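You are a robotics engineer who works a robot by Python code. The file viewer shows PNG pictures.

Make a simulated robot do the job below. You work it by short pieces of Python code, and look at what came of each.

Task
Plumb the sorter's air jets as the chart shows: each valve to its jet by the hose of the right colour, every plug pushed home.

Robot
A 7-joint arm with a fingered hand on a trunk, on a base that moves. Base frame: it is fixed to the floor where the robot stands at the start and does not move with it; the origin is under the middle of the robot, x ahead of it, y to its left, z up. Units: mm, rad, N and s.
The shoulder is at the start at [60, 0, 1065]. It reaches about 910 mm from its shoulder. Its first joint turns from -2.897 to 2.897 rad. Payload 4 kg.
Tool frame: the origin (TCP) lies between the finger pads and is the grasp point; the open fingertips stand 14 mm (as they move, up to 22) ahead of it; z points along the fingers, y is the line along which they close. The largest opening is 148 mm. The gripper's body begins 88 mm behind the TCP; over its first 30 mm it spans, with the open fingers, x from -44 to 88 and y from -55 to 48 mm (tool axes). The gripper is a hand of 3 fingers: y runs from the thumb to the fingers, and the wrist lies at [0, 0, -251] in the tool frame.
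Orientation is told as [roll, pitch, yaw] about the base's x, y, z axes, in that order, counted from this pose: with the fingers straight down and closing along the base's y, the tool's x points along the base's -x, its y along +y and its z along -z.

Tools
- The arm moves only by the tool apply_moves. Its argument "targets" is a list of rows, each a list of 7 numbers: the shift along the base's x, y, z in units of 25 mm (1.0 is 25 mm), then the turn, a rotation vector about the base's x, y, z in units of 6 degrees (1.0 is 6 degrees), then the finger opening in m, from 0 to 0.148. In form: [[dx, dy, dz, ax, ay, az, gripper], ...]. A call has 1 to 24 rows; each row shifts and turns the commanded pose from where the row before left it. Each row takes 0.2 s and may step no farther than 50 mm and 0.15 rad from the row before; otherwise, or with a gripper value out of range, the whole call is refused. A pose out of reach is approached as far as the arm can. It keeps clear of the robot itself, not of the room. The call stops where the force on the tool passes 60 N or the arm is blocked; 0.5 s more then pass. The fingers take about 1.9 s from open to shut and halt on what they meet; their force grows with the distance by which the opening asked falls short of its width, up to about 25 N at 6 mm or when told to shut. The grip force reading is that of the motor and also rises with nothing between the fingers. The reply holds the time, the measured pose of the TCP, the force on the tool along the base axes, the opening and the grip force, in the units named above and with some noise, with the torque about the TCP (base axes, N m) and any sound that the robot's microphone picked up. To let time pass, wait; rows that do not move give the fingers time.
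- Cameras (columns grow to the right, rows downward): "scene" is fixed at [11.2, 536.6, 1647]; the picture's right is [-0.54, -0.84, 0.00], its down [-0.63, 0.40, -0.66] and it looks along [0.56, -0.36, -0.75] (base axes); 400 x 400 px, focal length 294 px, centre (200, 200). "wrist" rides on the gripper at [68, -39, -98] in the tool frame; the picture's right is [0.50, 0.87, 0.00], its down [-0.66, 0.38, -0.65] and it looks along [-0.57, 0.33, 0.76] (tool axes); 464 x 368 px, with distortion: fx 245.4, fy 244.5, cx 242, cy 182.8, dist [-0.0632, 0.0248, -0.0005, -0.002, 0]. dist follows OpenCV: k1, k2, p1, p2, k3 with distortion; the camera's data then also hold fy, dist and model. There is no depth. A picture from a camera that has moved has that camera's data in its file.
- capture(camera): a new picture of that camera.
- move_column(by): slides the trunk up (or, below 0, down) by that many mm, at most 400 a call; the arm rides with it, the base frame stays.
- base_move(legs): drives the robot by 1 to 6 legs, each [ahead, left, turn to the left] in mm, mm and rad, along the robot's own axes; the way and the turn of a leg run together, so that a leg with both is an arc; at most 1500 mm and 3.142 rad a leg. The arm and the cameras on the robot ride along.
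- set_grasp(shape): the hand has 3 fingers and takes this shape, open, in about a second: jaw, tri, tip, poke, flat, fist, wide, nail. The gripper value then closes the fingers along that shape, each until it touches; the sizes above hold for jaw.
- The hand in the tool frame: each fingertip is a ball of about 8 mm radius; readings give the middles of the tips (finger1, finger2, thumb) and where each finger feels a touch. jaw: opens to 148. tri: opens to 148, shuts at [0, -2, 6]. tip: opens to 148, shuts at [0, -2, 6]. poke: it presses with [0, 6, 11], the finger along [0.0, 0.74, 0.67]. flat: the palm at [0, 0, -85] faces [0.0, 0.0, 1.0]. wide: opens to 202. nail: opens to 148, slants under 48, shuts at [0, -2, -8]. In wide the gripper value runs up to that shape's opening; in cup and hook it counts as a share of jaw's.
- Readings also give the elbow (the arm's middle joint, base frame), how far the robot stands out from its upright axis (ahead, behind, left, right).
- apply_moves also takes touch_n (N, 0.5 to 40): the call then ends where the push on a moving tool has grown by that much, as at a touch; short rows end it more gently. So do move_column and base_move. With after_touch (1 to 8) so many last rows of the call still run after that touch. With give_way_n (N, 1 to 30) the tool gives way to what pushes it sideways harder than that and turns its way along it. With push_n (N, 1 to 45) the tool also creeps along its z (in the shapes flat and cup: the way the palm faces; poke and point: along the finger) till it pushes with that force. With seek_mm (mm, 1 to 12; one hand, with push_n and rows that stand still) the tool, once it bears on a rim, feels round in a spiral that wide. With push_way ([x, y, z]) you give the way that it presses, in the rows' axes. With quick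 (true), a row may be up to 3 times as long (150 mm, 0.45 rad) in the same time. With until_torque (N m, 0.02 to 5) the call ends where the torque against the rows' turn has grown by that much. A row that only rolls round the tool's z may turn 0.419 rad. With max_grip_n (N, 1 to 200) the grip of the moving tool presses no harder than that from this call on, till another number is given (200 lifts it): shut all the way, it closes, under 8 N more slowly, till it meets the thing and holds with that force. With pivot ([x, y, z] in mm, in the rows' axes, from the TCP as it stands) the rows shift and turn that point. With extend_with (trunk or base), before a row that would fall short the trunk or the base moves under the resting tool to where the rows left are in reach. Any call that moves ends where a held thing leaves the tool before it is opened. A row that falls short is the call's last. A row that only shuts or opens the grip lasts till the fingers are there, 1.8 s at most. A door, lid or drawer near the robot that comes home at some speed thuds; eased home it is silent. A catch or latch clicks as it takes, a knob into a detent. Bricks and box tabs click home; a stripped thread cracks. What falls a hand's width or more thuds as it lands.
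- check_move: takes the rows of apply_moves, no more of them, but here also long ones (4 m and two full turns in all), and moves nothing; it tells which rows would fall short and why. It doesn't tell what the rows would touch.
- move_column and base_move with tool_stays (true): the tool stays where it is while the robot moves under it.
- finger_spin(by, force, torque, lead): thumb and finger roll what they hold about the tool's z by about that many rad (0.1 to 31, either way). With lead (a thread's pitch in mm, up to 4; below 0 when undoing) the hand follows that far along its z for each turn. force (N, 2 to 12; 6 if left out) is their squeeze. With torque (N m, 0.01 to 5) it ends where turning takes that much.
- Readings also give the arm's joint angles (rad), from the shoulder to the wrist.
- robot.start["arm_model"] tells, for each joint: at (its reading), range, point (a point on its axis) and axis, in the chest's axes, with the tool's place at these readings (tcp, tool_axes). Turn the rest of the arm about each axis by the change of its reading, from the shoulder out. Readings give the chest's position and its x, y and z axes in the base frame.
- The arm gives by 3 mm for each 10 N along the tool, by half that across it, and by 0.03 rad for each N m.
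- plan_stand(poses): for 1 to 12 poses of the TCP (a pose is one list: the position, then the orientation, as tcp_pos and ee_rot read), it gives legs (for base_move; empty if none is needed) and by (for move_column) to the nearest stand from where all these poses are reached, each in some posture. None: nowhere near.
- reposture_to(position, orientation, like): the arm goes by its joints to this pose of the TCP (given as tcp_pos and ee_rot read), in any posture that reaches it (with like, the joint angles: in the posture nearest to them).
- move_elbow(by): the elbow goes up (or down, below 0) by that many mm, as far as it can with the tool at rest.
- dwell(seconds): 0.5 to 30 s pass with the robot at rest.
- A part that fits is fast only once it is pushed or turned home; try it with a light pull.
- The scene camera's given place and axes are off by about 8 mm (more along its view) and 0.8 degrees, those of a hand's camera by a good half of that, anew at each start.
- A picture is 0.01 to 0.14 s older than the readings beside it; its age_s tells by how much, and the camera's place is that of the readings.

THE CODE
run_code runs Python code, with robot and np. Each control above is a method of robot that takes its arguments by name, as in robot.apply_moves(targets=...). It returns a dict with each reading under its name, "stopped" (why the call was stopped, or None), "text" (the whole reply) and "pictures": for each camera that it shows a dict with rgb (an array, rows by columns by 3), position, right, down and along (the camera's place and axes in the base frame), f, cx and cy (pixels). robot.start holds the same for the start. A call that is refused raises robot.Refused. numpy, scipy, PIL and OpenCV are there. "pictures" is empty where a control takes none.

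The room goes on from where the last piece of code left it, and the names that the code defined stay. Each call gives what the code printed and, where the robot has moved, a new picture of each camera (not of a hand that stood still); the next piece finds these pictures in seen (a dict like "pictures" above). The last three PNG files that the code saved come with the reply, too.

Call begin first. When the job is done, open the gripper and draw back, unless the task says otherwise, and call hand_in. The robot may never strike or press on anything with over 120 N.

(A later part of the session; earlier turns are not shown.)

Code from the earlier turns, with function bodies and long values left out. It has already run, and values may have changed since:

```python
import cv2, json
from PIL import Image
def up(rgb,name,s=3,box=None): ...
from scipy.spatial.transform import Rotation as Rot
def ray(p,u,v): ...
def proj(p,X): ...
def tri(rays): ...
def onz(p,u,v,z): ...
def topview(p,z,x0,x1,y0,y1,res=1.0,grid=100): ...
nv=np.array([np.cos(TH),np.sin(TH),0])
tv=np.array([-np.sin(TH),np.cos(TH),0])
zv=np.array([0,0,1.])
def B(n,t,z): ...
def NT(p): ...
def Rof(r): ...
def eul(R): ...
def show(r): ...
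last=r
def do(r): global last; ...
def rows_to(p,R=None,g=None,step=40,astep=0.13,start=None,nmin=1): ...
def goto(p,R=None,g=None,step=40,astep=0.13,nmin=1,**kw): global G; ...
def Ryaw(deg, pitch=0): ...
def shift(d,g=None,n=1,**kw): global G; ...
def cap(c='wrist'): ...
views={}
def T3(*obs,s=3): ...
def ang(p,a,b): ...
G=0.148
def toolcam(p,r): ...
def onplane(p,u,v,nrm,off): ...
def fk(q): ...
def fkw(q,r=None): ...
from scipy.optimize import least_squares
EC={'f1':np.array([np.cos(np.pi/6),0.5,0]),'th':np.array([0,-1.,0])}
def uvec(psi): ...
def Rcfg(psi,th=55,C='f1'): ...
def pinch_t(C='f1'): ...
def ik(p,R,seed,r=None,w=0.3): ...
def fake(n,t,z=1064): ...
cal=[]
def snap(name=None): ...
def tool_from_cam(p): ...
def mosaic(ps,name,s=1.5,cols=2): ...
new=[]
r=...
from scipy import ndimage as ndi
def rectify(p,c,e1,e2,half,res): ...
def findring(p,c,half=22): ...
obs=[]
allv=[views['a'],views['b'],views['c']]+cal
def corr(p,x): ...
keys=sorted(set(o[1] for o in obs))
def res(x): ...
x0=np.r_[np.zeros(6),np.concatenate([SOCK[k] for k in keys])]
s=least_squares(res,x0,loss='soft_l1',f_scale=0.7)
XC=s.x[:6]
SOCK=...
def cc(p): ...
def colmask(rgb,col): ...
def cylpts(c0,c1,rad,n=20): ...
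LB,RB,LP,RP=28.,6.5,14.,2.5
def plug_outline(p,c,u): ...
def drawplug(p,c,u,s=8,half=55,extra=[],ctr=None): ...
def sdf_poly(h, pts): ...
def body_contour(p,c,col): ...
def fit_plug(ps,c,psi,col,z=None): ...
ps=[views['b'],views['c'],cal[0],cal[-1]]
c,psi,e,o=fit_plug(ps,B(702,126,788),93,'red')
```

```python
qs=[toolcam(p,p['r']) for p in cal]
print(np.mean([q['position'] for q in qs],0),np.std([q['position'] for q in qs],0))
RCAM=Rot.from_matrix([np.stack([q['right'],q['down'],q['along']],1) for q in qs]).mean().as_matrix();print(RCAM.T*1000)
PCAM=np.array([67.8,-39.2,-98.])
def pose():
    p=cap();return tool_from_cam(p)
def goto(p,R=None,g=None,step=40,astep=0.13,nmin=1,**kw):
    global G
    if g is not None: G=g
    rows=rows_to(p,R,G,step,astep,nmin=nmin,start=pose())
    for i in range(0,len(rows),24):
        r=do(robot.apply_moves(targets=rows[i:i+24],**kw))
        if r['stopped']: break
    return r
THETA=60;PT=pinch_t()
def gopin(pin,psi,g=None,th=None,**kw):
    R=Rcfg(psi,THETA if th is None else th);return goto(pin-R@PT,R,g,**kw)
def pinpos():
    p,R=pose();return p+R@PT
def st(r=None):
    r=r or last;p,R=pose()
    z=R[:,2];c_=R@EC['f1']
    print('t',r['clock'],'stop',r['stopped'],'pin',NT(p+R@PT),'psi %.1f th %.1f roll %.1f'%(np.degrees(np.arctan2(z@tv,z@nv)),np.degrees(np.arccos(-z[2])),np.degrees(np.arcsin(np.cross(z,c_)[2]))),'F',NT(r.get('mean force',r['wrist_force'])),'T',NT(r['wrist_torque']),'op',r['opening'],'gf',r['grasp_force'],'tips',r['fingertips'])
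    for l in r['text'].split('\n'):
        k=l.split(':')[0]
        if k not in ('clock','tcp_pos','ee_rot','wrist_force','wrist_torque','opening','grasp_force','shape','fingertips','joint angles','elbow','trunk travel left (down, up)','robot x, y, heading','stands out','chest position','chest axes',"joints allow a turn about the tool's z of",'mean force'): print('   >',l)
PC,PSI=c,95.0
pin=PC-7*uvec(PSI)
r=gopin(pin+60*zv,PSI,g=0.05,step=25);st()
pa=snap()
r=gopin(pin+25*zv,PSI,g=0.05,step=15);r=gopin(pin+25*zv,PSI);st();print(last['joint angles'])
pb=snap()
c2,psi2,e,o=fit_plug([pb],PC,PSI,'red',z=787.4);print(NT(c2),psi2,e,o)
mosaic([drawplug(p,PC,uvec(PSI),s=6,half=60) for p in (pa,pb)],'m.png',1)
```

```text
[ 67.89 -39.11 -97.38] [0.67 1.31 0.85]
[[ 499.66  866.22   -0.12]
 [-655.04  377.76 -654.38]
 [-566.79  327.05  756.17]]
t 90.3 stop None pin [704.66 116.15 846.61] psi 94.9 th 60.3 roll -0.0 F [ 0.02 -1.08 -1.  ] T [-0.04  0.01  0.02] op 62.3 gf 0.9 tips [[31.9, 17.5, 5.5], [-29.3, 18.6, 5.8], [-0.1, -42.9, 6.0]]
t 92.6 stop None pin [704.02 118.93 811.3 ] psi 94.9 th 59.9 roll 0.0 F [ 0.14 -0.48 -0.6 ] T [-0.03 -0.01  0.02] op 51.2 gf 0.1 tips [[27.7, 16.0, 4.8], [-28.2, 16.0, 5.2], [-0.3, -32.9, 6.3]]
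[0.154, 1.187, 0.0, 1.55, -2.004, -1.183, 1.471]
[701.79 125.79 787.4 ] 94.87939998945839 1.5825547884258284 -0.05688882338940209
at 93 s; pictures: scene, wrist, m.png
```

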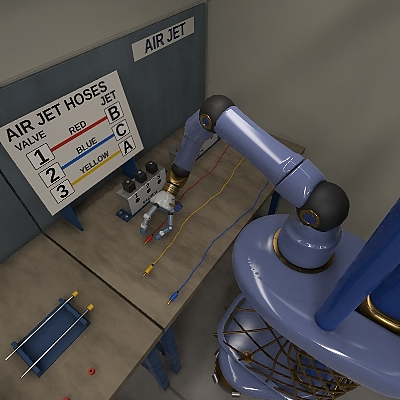

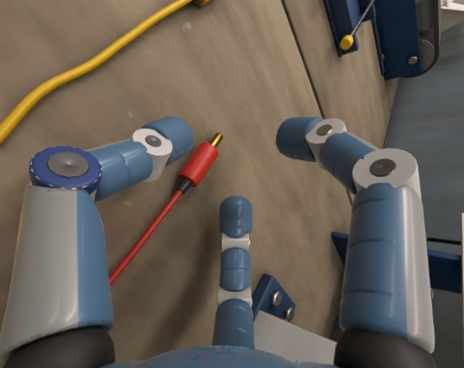

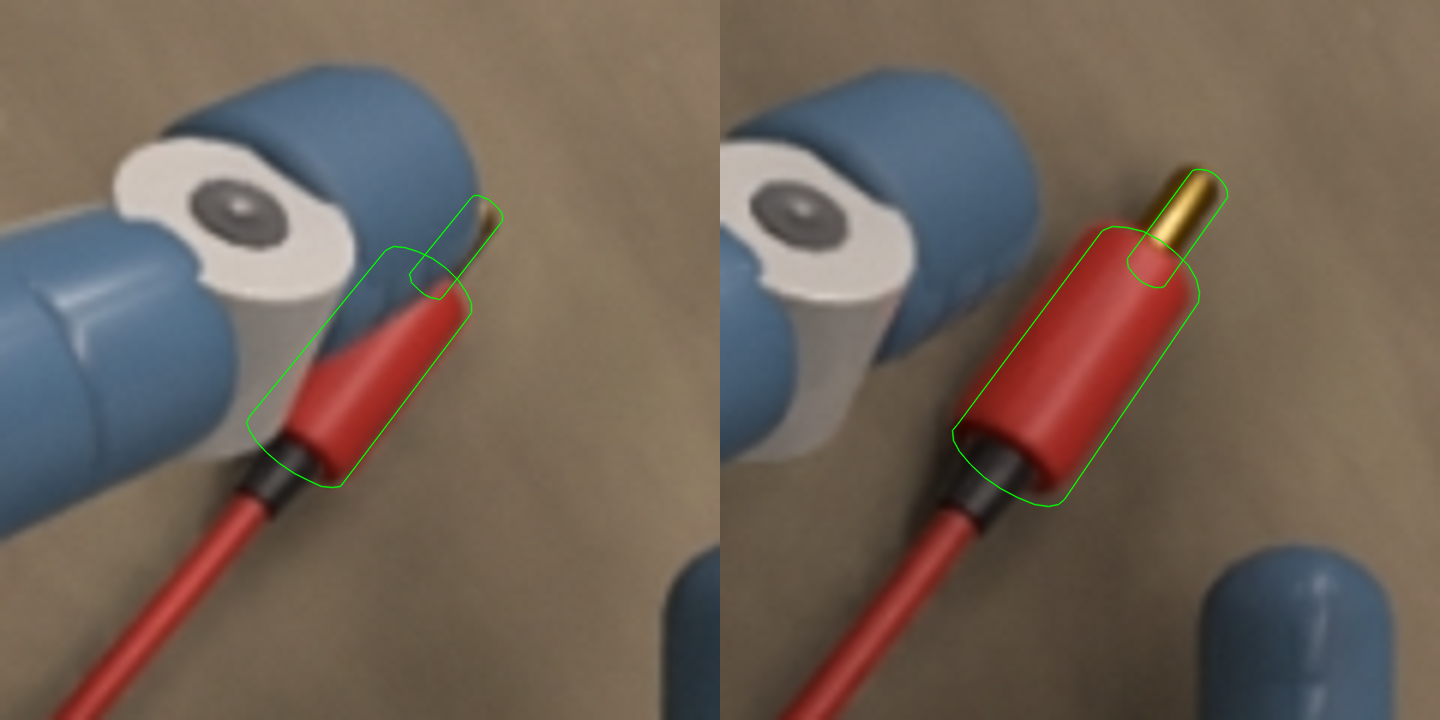

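```python
def rep(tag=''):
    p=cap();a,R=tool_from_cam(p);r=last
    pf,Rf,_=fkw(r['joint angles'])
    print(tag,'cam',NT(a+R@PT),'tcp',NT(np.array(r['tcp_pos'])+Rof(r)@PT),'fk',NT(pf+Rf@PT),'px',body_contour(p,PC,'red').mean(0))
rep()
for d in [(0,0,0),(0,0,0),(0,-1,0),(0,-1,0),(0,-1,0),(0,1,0),(0,1,0),(-1,0,0),(-1,0,0)]:
    r=shift(B(*d));rep(str(d))
r=shift([0,0,-24],n=16,touch_n=2.0);st();rep()
r=do(robot.dwell(seconds=0.5));st()
```

```text
cam [703.83 118.68 811.53] tcp [703.63 118.46 811.95] fk [703.14 118.68 811.8 ] px [199.71 163.5 ]
(0, 0, 0) cam [703.84 118.68 811.53] tcp [703.63 118.46 811.95] fk [703.14 118.68 811.8 ] px [199.8  163.41]
(0, 0, 0) cam [703.82 118.68 811.53] tcp [703.53 118.5  811.95] fk [703.14 118.68 811.8 ] px [199.64 163.56]
(0, -1, 0) cam [703.86 117.88 813.17] tcp [704.73 117.71 813.05] fk [704.87 117.63 813.23] px [199.43 162.88]
(0, -1, 0) cam [705.9  117.84 812.03] tcp [704.62 116.58 814.05] fk [704.92 116.94 813.62] px [199.76 160.29]
(0, -1, 0) cam [705.1  115.3  812.94] tcp [704.52 115.76 813.15] fk [704.09 116.58 814.31] px [199.71 160.78]
(0, 1, 0) cam [704.71 117.44 813.27] tcp [704.75 116.64 812.95] fk [703.97 116.72 813.85] px [200.18 160.07]
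(0, 1, 0) cam [705.35 118.1  813.29] tcp [705.81 119.12 812.85] fk [704.14 118.36 813.08] px [199.16 161.49]
(-1, 0, 0) cam [705.33 118.   813.3 ] tcp [705.74 118.94 812.85] fk [704.26 117.84 813.08] px [198.54 162.33]
(-1, 0, 0) cam [703.12 117.56 813.98] tcp [701.97 118.9  813.26] fk [702.31 118.13 814.55] px [199.87 164.59]
t 100.1 stop stopped in row 14: the force on the tool changed by as much as was asked; the commanded pose now lies on the row's line, as far along as the tool got pin [703.29 118.89 796.46] psi 94.9 th 60.0 roll 0.0 F [-0.22 -0.02  1.9 ] T [0.01 0.07 0.  ] op 49.7 gf 0.0 tips [[27.7, 16.0, 4.8], [-28.2, 16.0, 5.2], [0.0, -31.6, 6.5]]
   > touch: [-, -, [-4.5, -34.8, 15.4]]
   > stopped in row 14: the force on the tool changed by as much as was asked; the commanded pose now lies on the row's line, as far along as the tool got
 cam [703.29 118.89 796.46] tcp [701.27 117.88 795.75] fk [702.49 117.84 796.05] px [219.46 164.  ]
t 100.6 stop None pin [703.4  118.93 796.54] psi 94.9 th 59.9 roll 0.0 F [ 0.61 -0.46  2.05] T [0.   0.03 0.04] op 49.8 gf 0.0 tips [[27.7, 16.0, 4.8], [-28.2, 16.0, 5.2], [0.0, -31.6, 6.5]]
   > touch: [-, -, [-5.1, -35.8, 14.3]]
at 101 s; pictures: scene, wrist
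```

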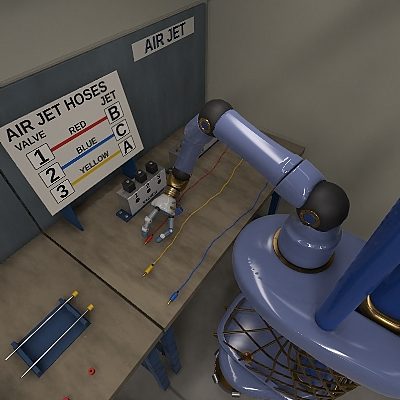

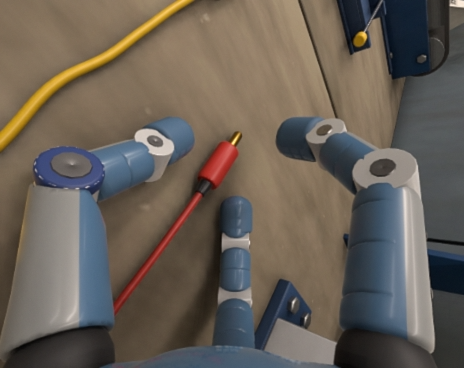

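```python
ZT=780.0;ZP=ZT+6.5
def pose():
    p=cap();a,R=tool_from_cam(p);r=last
    pf,Rf,_=fkw(r['joint angles'])
    Rm=Rot.from_matrix([R,Rof(r),Rf]).mean().as_matrix()
    return 0.4*a+0.35*np.array(r['tcp_pos'])+0.25*(pf+np.array([0.3,0.3,-0.3])),Rm
pc_=snap()
c2,psi2,e,o=fit_plug([views['b'],views['c'],pb,pc_],PC,PSI,'red',z=ZP);print(NT(c2),psi2,e,o)
c3,psi3,e,o=fit_plug([pc_],PC,PSI,'red',z=ZP);print(NT(c3),psi3,e,o)
PC=c2
pin=PC-9*uvec(PSI);pin[2]=797
r=gopin(pin,PSI,g=0.027);r=shift([0,0,0],n=3);st()
print('err',NT(pinpos()-pin))
r=shift([0,0,-10],n=10,touch_n=2.0);st()
p=snap();st()
up(drawplug(p,PC,uvec(PSI),s=7,half=70),'m.png',1)
```

```text
[703.54 124.49 786.5 ] 95.5606207964962 1.9677468121624027 0.15650006120626947
[704.21 127.97 786.5 ] 94.81313211699315 1.6562644524089039 0.11641337047928049
t 102.7 stop None pin [703.6  115.   797.03] psi 95.4 th 59.9 roll -0.0 F [-0.21  0.02  0.13] T [-0.01 -0.01  0.  ] op 27.1 gf 0.1 tips [[17.6, 10.8, 6.1], [-18.3, 11.9, 6.4], [0.4, -22.1, 4.9]]
err [-0.73 -0.53  0.03]
t 104.9 stop stopped in row 8: the force on the tool changed by as much as was asked; the commanded pose now lies on the row's line, as far along as the tool got pin [704.28 114.74 790.88] psi 95.3 th 60.0 roll -0.0 F [-0.85  0.01  1.4 ] T [0.03 0.01 0.02] op 27.4 gf 0.1 tips [[17.6, 10.8, 6.1], [-18.3, 11.9, 6.4], [0.2, -20.7, 4.5]]
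   > touch: [-, -, [-5.0, -22.4, 14.8]]
   > stopped in row 8: the force on the tool changed by as much as was asked; the commanded pose now lies on the row's line, as far along as the tool got
t 105.5 stop None pin [704.25 114.54 791.12] psi 95.3 th 60.0 roll -0.0 F [-0.07 -0.13  1.47] T [ 0.01  0.04 -0.01] op 26.6 gf 0.0 tips [[17.6, 10.8, 6.1], [-18.3, 11.9, 6.4], [-0.6, -20.7, 6.3]]
   > touch: [-, -, [-4.9, -22.8, 14.9]]
at 105 s; pictures: scene, wrist, m.png
```

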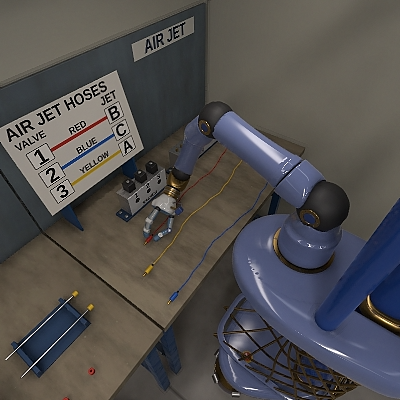

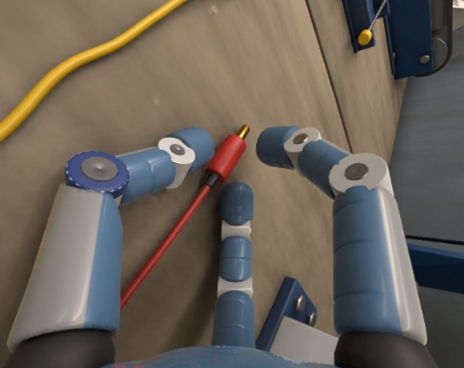

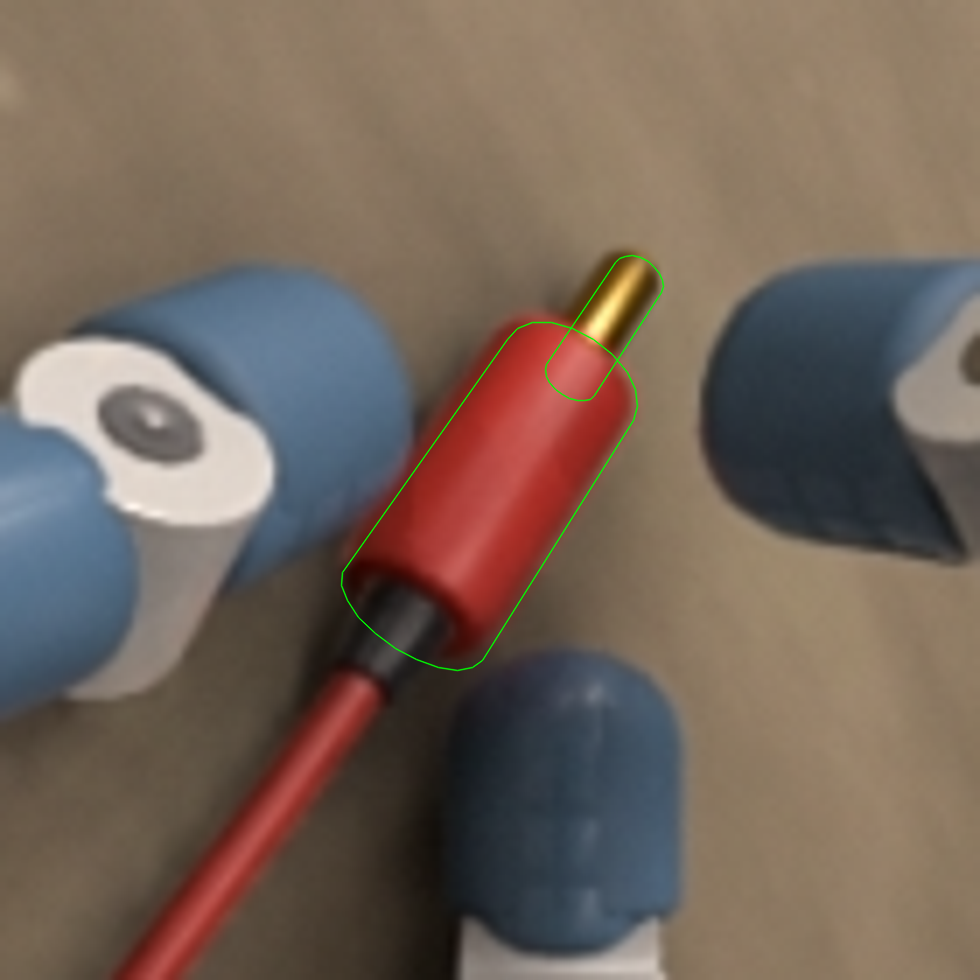

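```python
ims=[]
r=shift([0,0,0],g=0.022,n=4);st()
r=shift([0,0,-4],n=4,touch_n=1.5);st()
p=snap();ims.append(drawplug(p,PC,uvec(PSI),s=5,half=70))
r=shift([0,0,0],g=0.017,n=4);st()
p=snap();ims.append(drawplug(p,PC,uvec(PSI),s=5,half=70))
r=shift([0,0,0],g=0.013,n=4);st()
p=snap();ims.append(drawplug(p,PC,uvec(PSI),s=5,half=70))
mosaic(ims,'m.png',1)
```

```text
t 107.5 stop None pin [704.19 115.06 790.18] psi 95.3 th 59.9 roll 0.0 F [ 0.29 -0.19  0.61] T [-0.   -0.04  0.  ] op 18.9 gf 0.8 tips [[14.5, 8.4, 4.7], [-13.1, 8.8, 5.1], [0.4, -16.4, 5.2]]
   > touch: [-, [-12.6, 1.2, 6.4], -]
t 108.6 stop stopped in row 3: the force on the tool changed by as much as was asked; the commanded pose now lies on the row's line, as far along as the tool got pin [703.65 114.4  788.1 ] psi 95.3 th 59.9 roll 0.0 F [-0.45 -0.04  1.4 ] T [ 0.    0.   -0.01] op 19.3 gf 0.4 tips [[15.2, 8.2, 5.1], [-13.1, 8.8, 5.1], [0.4, -16.4, 5.2]]
   > touch: [-, [-11.1, 1.8, 5.3], [-3.3, -14.2, 10.0]]
   > stopped in row 3: the force on the tool changed by as much as was asked; the commanded pose now lies on the row's line, as far along as the tool got
t 110.4 stop None pin [703.77 114.45 788.12] psi 95.3 th 59.9 roll 0.0 F [ 0.06 -0.03  0.65] T [-0.03  0.    0.02] op 16.4 gf 0.3 tips [[11.5, 7.5, 5.4], [-13.1, 8.8, 5.1], [0.1, -15.8, 5.4]]
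   > touch: [-, [-10.3, 1.8, 6.2], [-4.0, -9.7, 5.2]]
t 112.4 stop None pin [703.58 114.47 787.83] psi 95.3 th 59.9 roll -0.0 F [ 0.21 -0.09  0.34] T [ 0.01 -0.   -0.01] op 13.3 gf 3.0 tips [[6.8, 4.0, 2.7], [-11.2, 6.9, 5.5], [-1.0, -14.8, 6.0]]
   > touch: [-, [-9.6, 1.6, 6.8], [-4.1, -10.9, 7.1]]
at 113 s; pictures: scene, wrist, m.png
```

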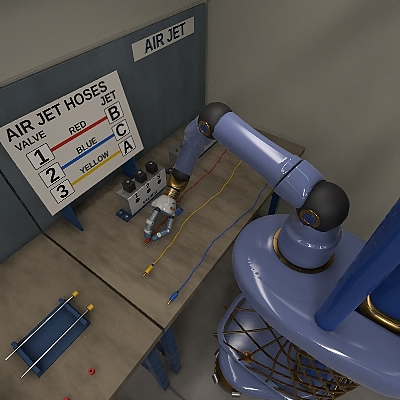

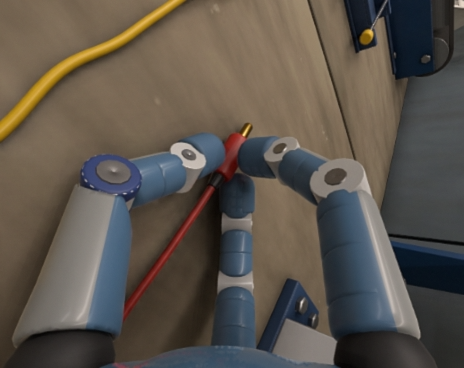

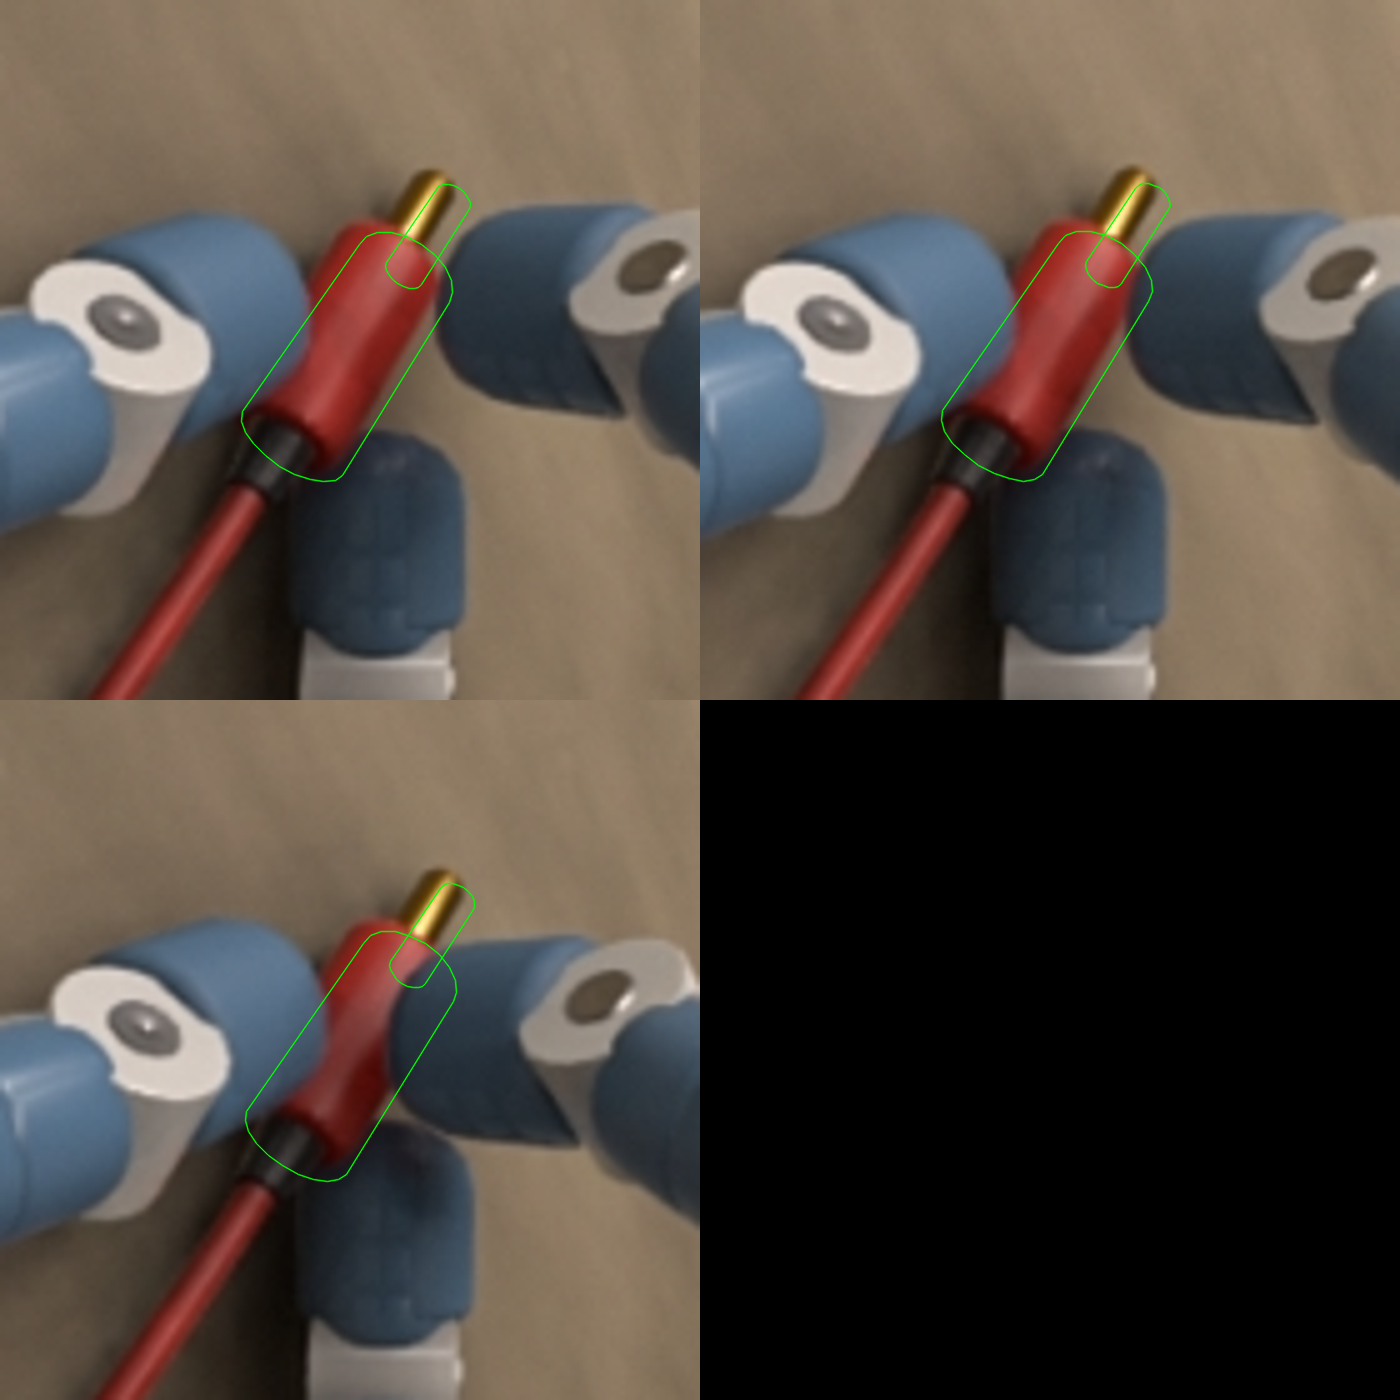

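```python
ims=[]
r=shift([0,0,0],g=0.009,n=4);st()
p=snap();ims.append(drawplug(p,PC,uvec(PSI),s=5,half=70))
r=shift([0,0,0],g=0.005,n=4);st()
p=snap();ims.append(drawplug(p,PC,uvec(PSI),s=5,half=70))
mosaic(ims,'m.png',1)
```

```text
t 114.2 stop None pin [703.52 114.34 787.94] psi 95.4 th 59.9 roll -0.0 F [0.18 0.09 1.  ] T [ 0.01 -0.   -0.02] op 12.2 gf 10.0 tips [[1.6, 2.7, -0.5], [-9.5, 6.5, 4.6], [-0.1, -13.5, 5.4]]
   > touch: [[-2.1, 0.9, 6.9], [-9.1, 1.8, 5.9], [-4.2, -9.9, 6.1]]
t 115.7 stop None pin [703.62 115.57 788.35] psi 95.3 th 60.0 roll 0.1 F [-0.06  0.25  2.76] T [ 0.02  0.   -0.01] op 12.3 gf 25.3 tips [[1.4, 0.6, 0.3], [-9.5, 6.5, 4.6], [-0.3, -11.1, 3.0]]
   > touch: [[-2.5, -0.5, 6.0], [-9.2, 2.9, 7.5], [-3.0, -8.4, 5.0]]
at 116 s; pictures: scene, wrist, m.png
```

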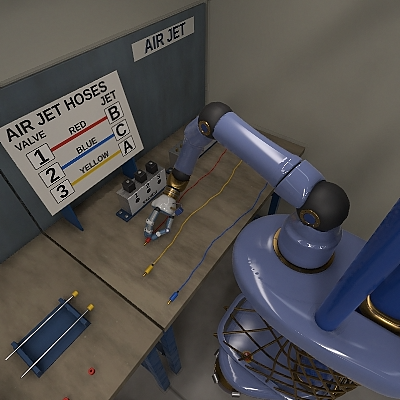

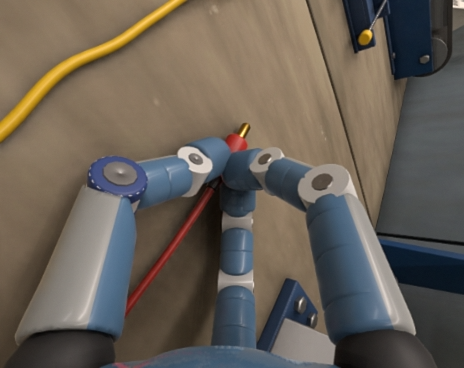

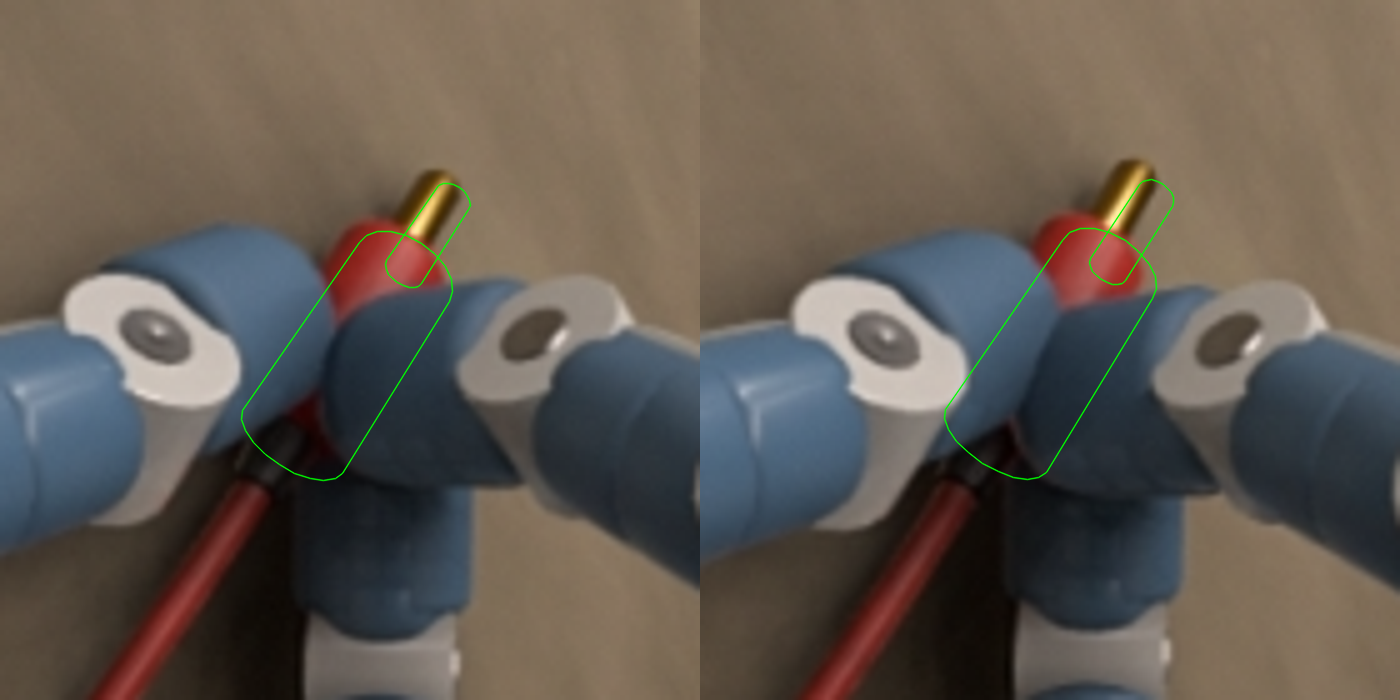

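```python
p0=snap();P0,Rr0=pose()
def inhand(c,u,P,R): return R.T@(c-P),R.T@u
hc,hu=inhand(PC+0.8*uvec(PSI)-0.8*nv,uvec(PSI),P0,Rr0);print(hc,hu)
def toolview(p):
    a,R=tool_from_cam(p);return a,R
def drawheld(p,hc,hu,s=5,half=70,extra=[]):
    a,R=tool_from_cam(p);return drawplug(p,a+R@hc,R@hu,s=s,half=half,extra=extra,ctr=(236,140))
ims=[drawheld(p0,hc,hu)]
r=shift([0,0,8],n=4);st();p=snap();ims.append(drawheld(p,hc,hu))
r=shift([0,0,20],n=4);st();p=snap();ims.append(drawheld(p,hc,hu))
up(cap('scene')['rgb'],'s.png',8,(110,180,220,290))
mosaic(ims,'m.png',1)
```

```text
[-4.63 -2.69 15.65] [0.43 0.25 0.87]
t 118.0 stop stopped in row 4: the held thing left the tool; the commanded pose is now the measured one pin [703.45 115.43 795.26] psi 95.3 th 59.9 roll -0.0 F [0.31 0.52 0.8 ] T [ 0.    0.01 -0.02] op 6.5 gf 23.2 tips [[2.8, 1.1, 2.0], [-5.3, 4.1, 4.4], [0.3, -8.7, 4.8]]
   > stopped in row 4: the held thing left the tool; the commanded pose is now the measured one
t 119.2 stop stopped in row 1: the held thing left the tool; the commanded pose is now the measured one pin [703.56 115.58 795.32] psi 95.4 th 60.0 roll 0.0 F [-0.14  0.48  1.4 ] T [-0.02  0.02  0.03] op 6.2 gf 6.8 tips [[4.8, 2.2, 3.4], [-6.5, 3.8, 5.2], [0.3, -8.7, 4.8]]
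   > stopped in row 1: the held thing left the tool; the commanded pose is now the measured one
at 120 s; pictures: scene, wrist, s.png, m.png
```

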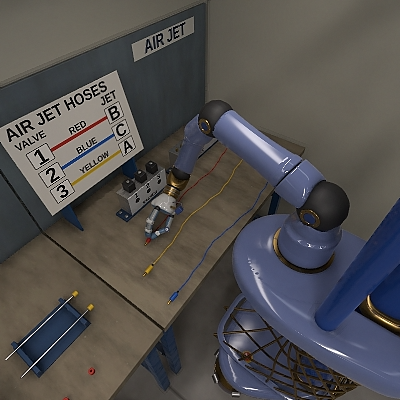

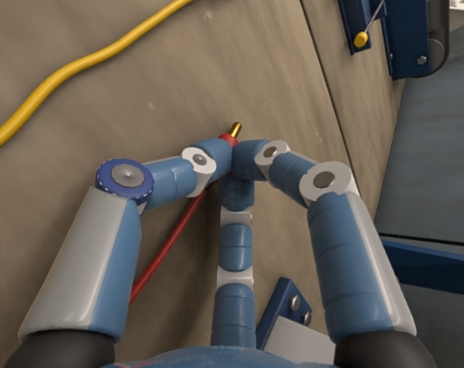

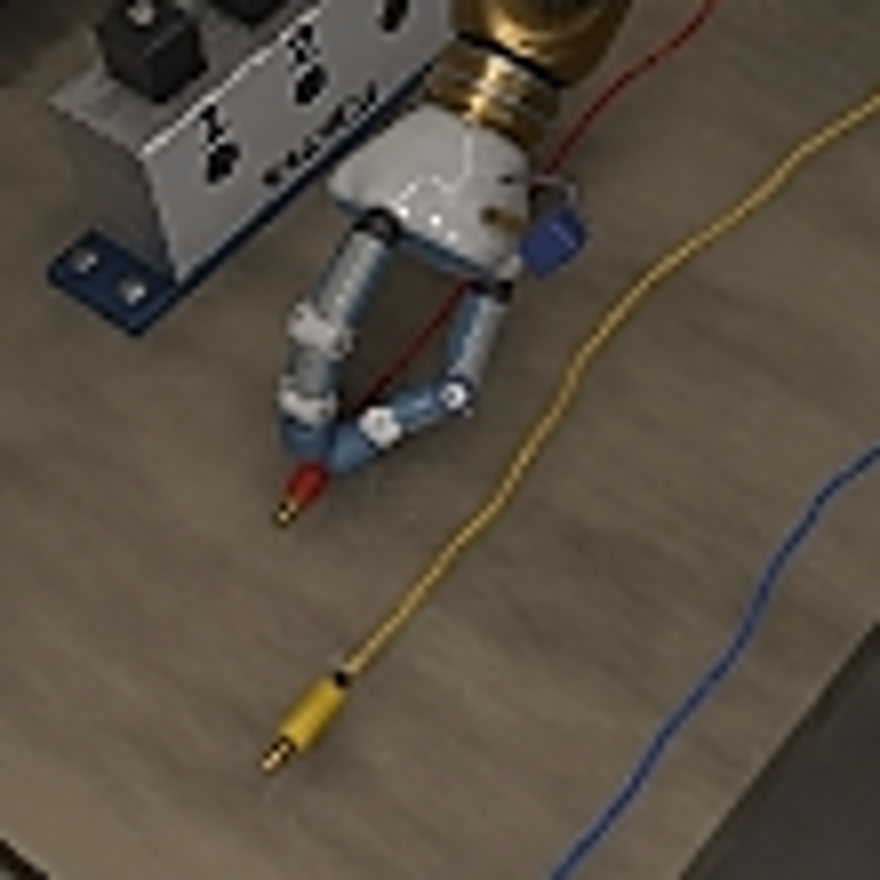

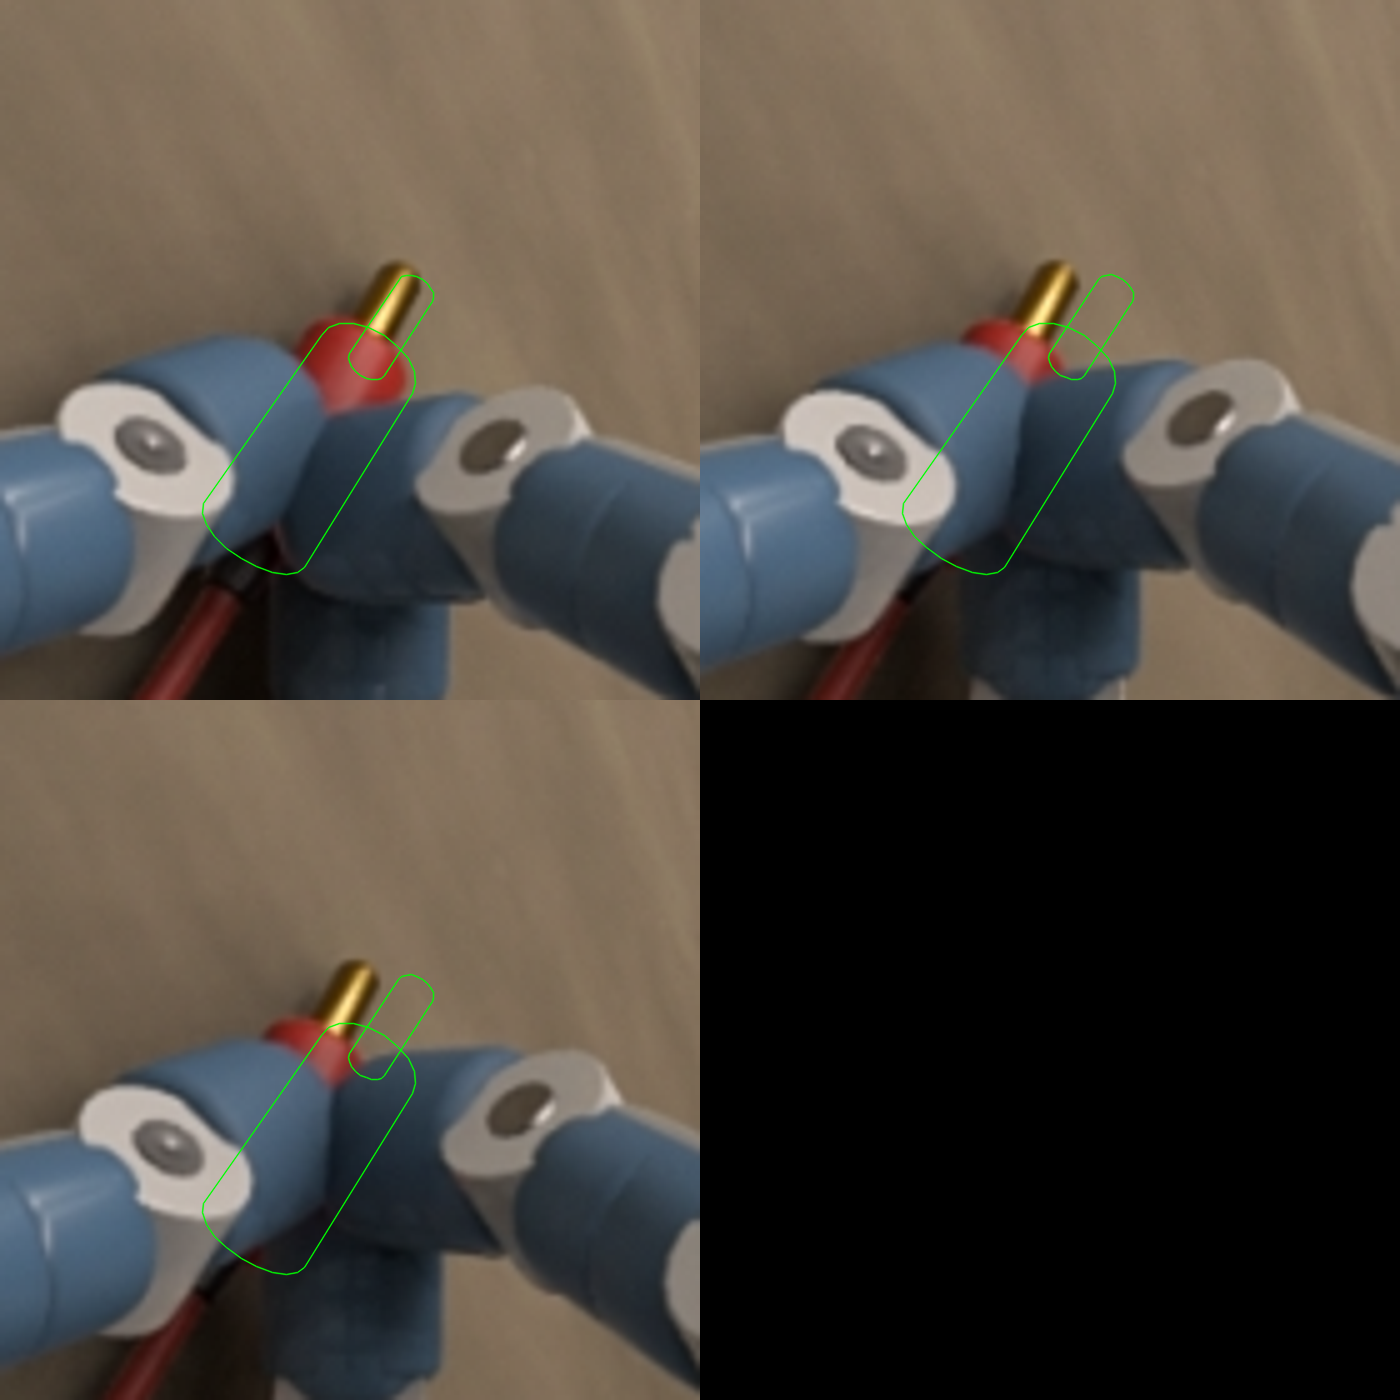

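```python
r=shift([0,0,0],g=0.026,n=4);st()
ims=[]
p=snap();ims.append(drawplug(p,PC,uvec(PSI),s=5,half=70))
r=shift([0,0,-8],n=8,touch_n=2.0);st()
r=shift([0,0,0],g=0.022,n=4);st()
for i in range(4):
    r=shift([0,0,-1.0],n=1);r=shift([0,0,0],n=3);st()
    if r['mean force'][2]>6: break
p=snap();ims.append(drawplug(p,PC,uvec(PSI),s=5,half=70))
mosaic(ims,'m.png',1)
```

```text
t 121.3 stop None pin [703.57 115.57 795.13] psi 95.3 th 59.9 roll 0.0 F [ 0.13 -0.09  0.1 ] T [ 0.01 -0.    0.01] op 25.2 gf 0.0 tips [[18.2, 10.3, 5.7], [-18.1, 10.8, 6.0], [-0.1, -21.1, 6.6]]
t 123.8 stop stopped in row 7: the force on the tool changed by as much as was asked; the commanded pose now lies on the row's line, as far along as the tool got pin [702.44 115.43 790.51] psi 95.3 th 60.0 roll -0.0 F [-0.03 -1.49  1.7 ] T [-0.01  0.03 -0.02] op 24.9 gf 0.0 tips [[18.2, 10.3, 5.7], [-18.1, 10.8, 6.0], [0.4, -19.8, 6.3]]
   > touch: [-, -, [-4.5, -22.3, 15.2]]
   > stopped in row 7: the force on the tool changed by as much as was asked; the commanded pose now lies on the row's line, as far along as the tool got
t 124.8 stop stopped in row 2: the held thing left the tool; the commanded pose is now the measured one pin [702.25 115.79 790.26] psi 95.4 th 60.0 roll 0.0 F [0.01 0.13 1.06] T [ 0.03 -0.   -0.02] op 21.6 gf 0.0 tips [[16.4, 8.7, 5.8], [-17.4, 9.8, 5.8], [0.9, -18.0, 6.4]]
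   > touch: [-, -, [-5.2, -21.1, 15.0]]
   > stopped in row 2: the held thing left the tool; the commanded pose is now the measured one
t 126.0 stop None pin [702.3  115.78 789.27] psi 95.4 th 60.0 roll -0.1 F [-0.66  0.2   2.63] T [-0.02  0.03 -0.04] op 21.5 gf 0.0 tips [[16.4, 8.7, 5.8], [-15.9, 10.4, 6.5], [0.9, -18.0, 6.4]]
   > touch: [-, [-23.9, 8.6, 10.9], [-5.1, -20.0, 15.4]]
t 127.7 stop None pin [702.24 115.2  789.34] psi 95.4 th 59.9 roll -0.1 F [-0.29  0.08  4.85] T [-0.01  0.04  0.  ] op 21.0 gf 0.1 tips [[16.4, 8.7, 5.8], [-16.1, 9.1, 5.3], [-0.1, -18.1, 5.9]]
   > touch: [-, [-36.5, 14.0, -3.9], [-4.9, -19.1, 15.5]]
t 129.0 stop None pin [702.53 115.44 789.45] psi 95.2 th 60.1 roll 0.1 F [-0.1   0.71  7.42] T [ 0.03 -0.04 -0.05] op 22.4 gf 0.1 tips [[16.4, 8.7, 5.8], [-15.7, 9.7, 5.9], [0.3, -19.5, 5.8]]
   > touch: [-, [-24.2, 7.5, 11.0], [-4.5, -20.1, 15.4]]
at 130 s; pictures: scene, wrist, m.png
```

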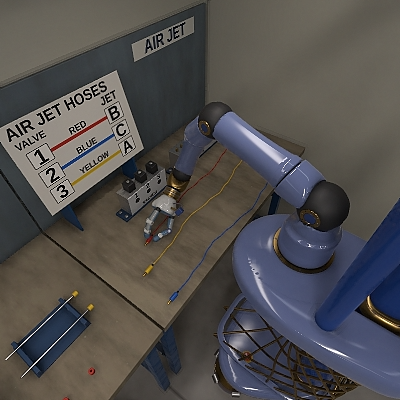

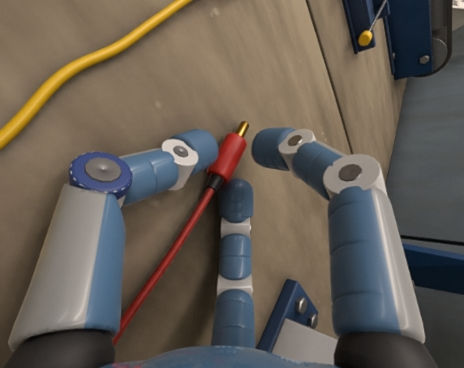

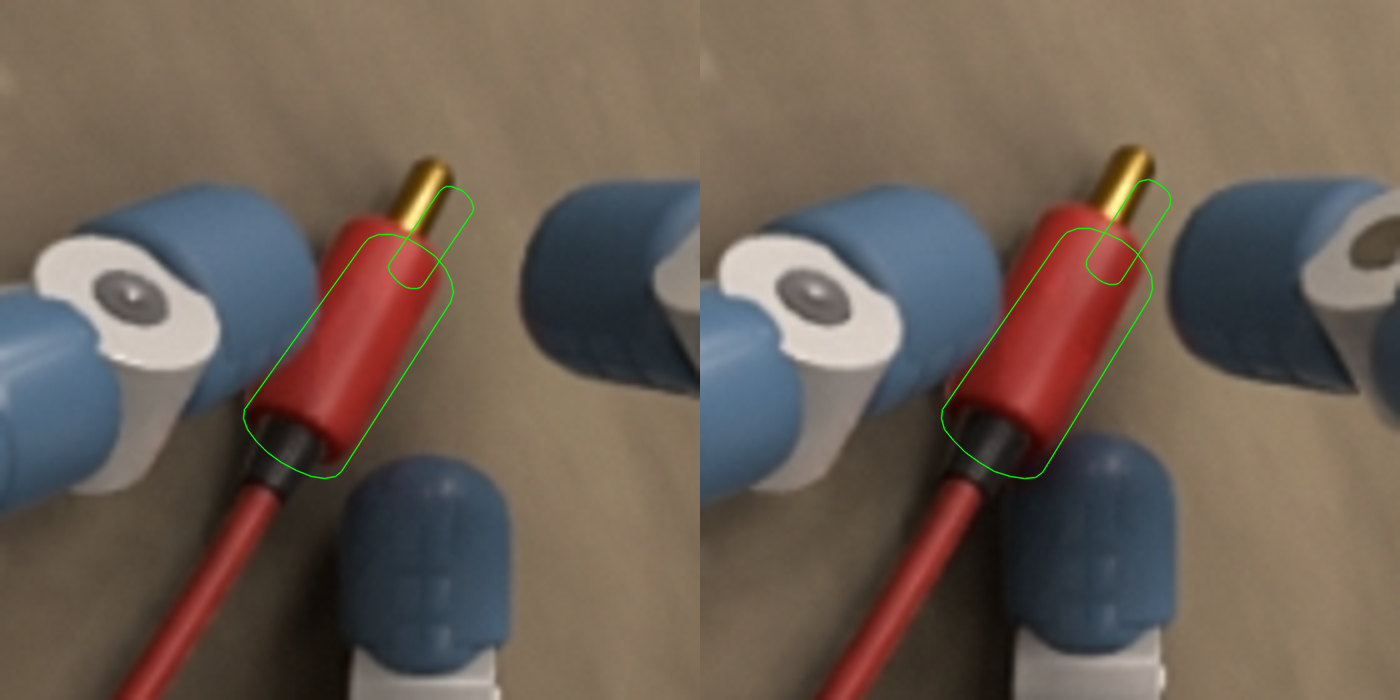

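```python
def plug_contour(p,c,u,col,rear=-8,win=9):
    q=cc(p);m=np.maximum(colmask(p['rgb'],col),colmask(p['rgb'],'yel'));S=4
    m=cv2.resize(m.astype(np.float32),None,fx=S,fy=S,interpolation=cv2.INTER_CUBIC)
    cts=cv2.findContours((m>0.5).astype(np.uint8),cv2.RETR_LIST,cv2.CHAIN_APPROX_NONE)[0]
    pts=(np.vstack([x[:,0,:] for x in cts if len(x)>60])[::2]+0.5)/S
    hs=plug_outline(q,c,u);d=np.minimum(*[sdf_poly(h.astype(float),pts) for h in hs])
    a,b=proj(q,np.array([c+rear*u,c+10*u]));e=(b-a)/np.linalg.norm(b-a)
    pts=pts[(np.abs(d)<win)&((pts-a)@e>0)]
    # drop points next to the blue-grey fingers
    if col!='blu':
        f=np.asarray(p['rgb']).astype(float);fm=ndi.binary_dilation((f[...,2]>f[...,0]*1.05),iterations=3)
        pts=pts[~fm[pts[:,1].astype(int).clip(0,367),pts[:,0].astype(int).clip(0,463)]]
    return pts
def udir(psi,el=0): return np.cos(np.radians(el))*uvec(psi)+np.sin(np.radians(el))*zv
def fit2(ps,c,psi,col,z=None,wins=(9,4)):
    x=np.r_[c,psi]
    for win in wins:
        cts=[plug_contour(p,x[:3],uvec(x[3]),col,win=win) for p in ps]
        def f(x):
            cx=np.array([x[0],x[1],x[2] if z is None else z])
            return np.concatenate([np.minimum(*[sdf_poly(h.astype(float),ct) for h in plug_outline(cc(p),cx,uvec(x[3]))]) for p,ct in zip(ps,cts)])
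        s=least_squares(f,x,loss='soft_l1',f_scale=0.4,jac=lambda x:np.stack([(f(x+d)-f(x-d))/0.2 for d in np.eye(4)*0.1],1))
        x=s.x.copy()
        if z is not None:x[2]=z
    return x[:3],x[3],np.sqrt(np.mean(s.fun**2))
c2,psi2,e=fit2([p],PC,PSI,'red',z=ZP);print(NT(c2),psi2,e)
a,R=tool_from_cam(p);pn=a+R@PT;u=uvec(psi2)
print('pinch rel plug centre: along %.1f lateral %.1f up %.1f'%((pn-c2)@u,(pn-c2)@np.cross(zv,u),(pn-c2)[2]))
print(fit2([views['b'],views['c'],cal[0],pb],PC,PSI,'red'))
up(drawplug(p,c2,uvec(psi2),s=7,half=60),'m.png',1)
```

```text
[701.89 124.73 786.5 ] 101.92271094980015 1.479876616226384
pinch rel plug centre: along -9.3 lateral 0.9 up 3.2
(array([612.05, 367.21, 786.89]), np.float64(95.96522506871503), np.float64(1.2813590378598683))
at 130 s; pictures: m.png
```

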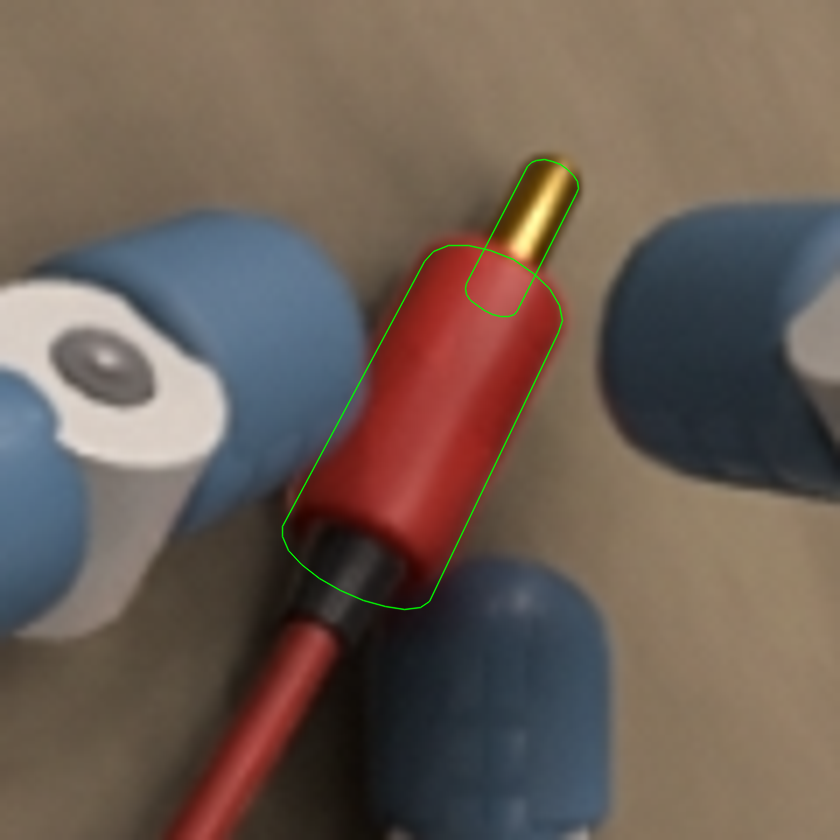

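```python
def mv(rows,**kw):
    # run rows; go on if only the 'left the tool' watchdog fired with nothing held
    r=do(robot.apply_moves(targets=rows,**kw));return r
THETA=53
PC,PSI=c2,100.0
r=shift([0,0,6],g=0.026,n=3)
pin=PC-7.5*uvec(PSI);pin[2]=795
r=gopin(pin,PSI);r=shift([0,0,0],n=3);st();print('err',NT(pinpos()-pin))
p=snap();c2,psi2,e=fit2([p],PC,PSI,'red',z=ZP);print(NT(c2),psi2,e)
def rel(p,c,psi):
    a,R=tool_from_cam(p);pn=a+R@PT;u=uvec(psi)
    d=np.array([(pn-c)@u,(pn-c)@np.cross(zv,u),(pn-c)[2]]);return d
print(rel(p,c2,psi2))
ims=[drawplug(p,c2,uvec(psi2),s=5,half=70)]
r=shift([0,0,-8],n=8,touch_n=2.0);st()
r=shift([0,0,-1.5],g=0.021,n=1);r=shift([0,0,0],n=4);st()
r=shift([0,0,-1.0],g=0.017,n=1);r=shift([0,0,0],n=4);st()
r=shift([0,0,0],g=0.0135,n=4);st()
p=snap();ims.append(drawplug(p,c2,uvec(psi2),s=5,half=70))
mosaic(ims,'m.png',1)
```

```text
t 132.1 stop None pin [703.76 117.5  794.89] psi 100.1 th 53.2 roll -0.2 F [ 0.01 -0.07 -0.07] T [-0.01 -0.03  0.04] op 27.3 gf 0.1 tips [[18.0, 11.0, 5.9], [-18.5, 11.0, 5.8], [0.2, -20.6, 5.7]]
err [ 0.57  0.16 -0.11]
[701.84 124.69 786.5 ] 101.82962390487845 1.3009240886082865
[-7.37 -0.55  8.37]
t 134.5 stop stopped in row 7: the force on the tool changed by as much as was asked; the commanded pose now lies on the row's line, as far along as the tool got pin [703.18 117.24 790.81] psi 100.2 th 53.2 roll -0.3 F [-1.09 -0.33  1.2 ] T [0.02 0.02 0.  ] op 24.9 gf 0.0 tips [[18.0, 11.0, 5.9], [-18.5, 11.0, 5.8], [0.0, -20.1, 6.0]]
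   > touch: [-, -, [-5.1, -21.9, 15.4]]
   > stopped in row 7: the force on the tool changed by as much as was asked; the commanded pose now lies on the row's line, as far along as the tool got
t 136.2 stop None pin [702.83 117.96 789.71] psi 100.2 th 53.2 roll -0.3 F [0.09 0.28 2.07] T [ 0.01  0.07 -0.03] op 22.4 gf 0.0 tips [[15.5, 9.1, 5.7], [-16.5, 9.7, 6.7], [-0.4, -19.1, 5.2]]
   > touch: [-, -, [-4.9, -20.1, 15.1]]
t 138.1 stop None pin [702.97 117.13 790.1 ] psi 100.0 th 53.3 roll -0.1 F [ 0.45 -0.37  3.91] T [ 0.01 -0.04  0.  ] op 13.9 gf 0.7 tips [[10.5, 6.1, 4.6], [-8.9, 9.6, 3.7], [0.4, -12.6, 5.2]]
   > touch: [-, [-10.4, 4.2, 6.6], [-4.7, -8.7, 7.7]]
t 139.5 stop None pin [702.97 117.21 789.96] psi 100.1 th 53.3 roll -0.1 F [1.4  0.38 3.04] T [ 0.02 -0.02  0.01] op 12.8 gf 0.0 tips [[13.2, 6.4, 5.4], [-13.1, 8.1, 5.9], [0.2, -14.9, 6.3]]
   > touch: [-, [-12.1, 1.6, 6.8], [-3.6, -10.1, 8.6]]
at 140 s; pictures: scene, wrist, m.png
```

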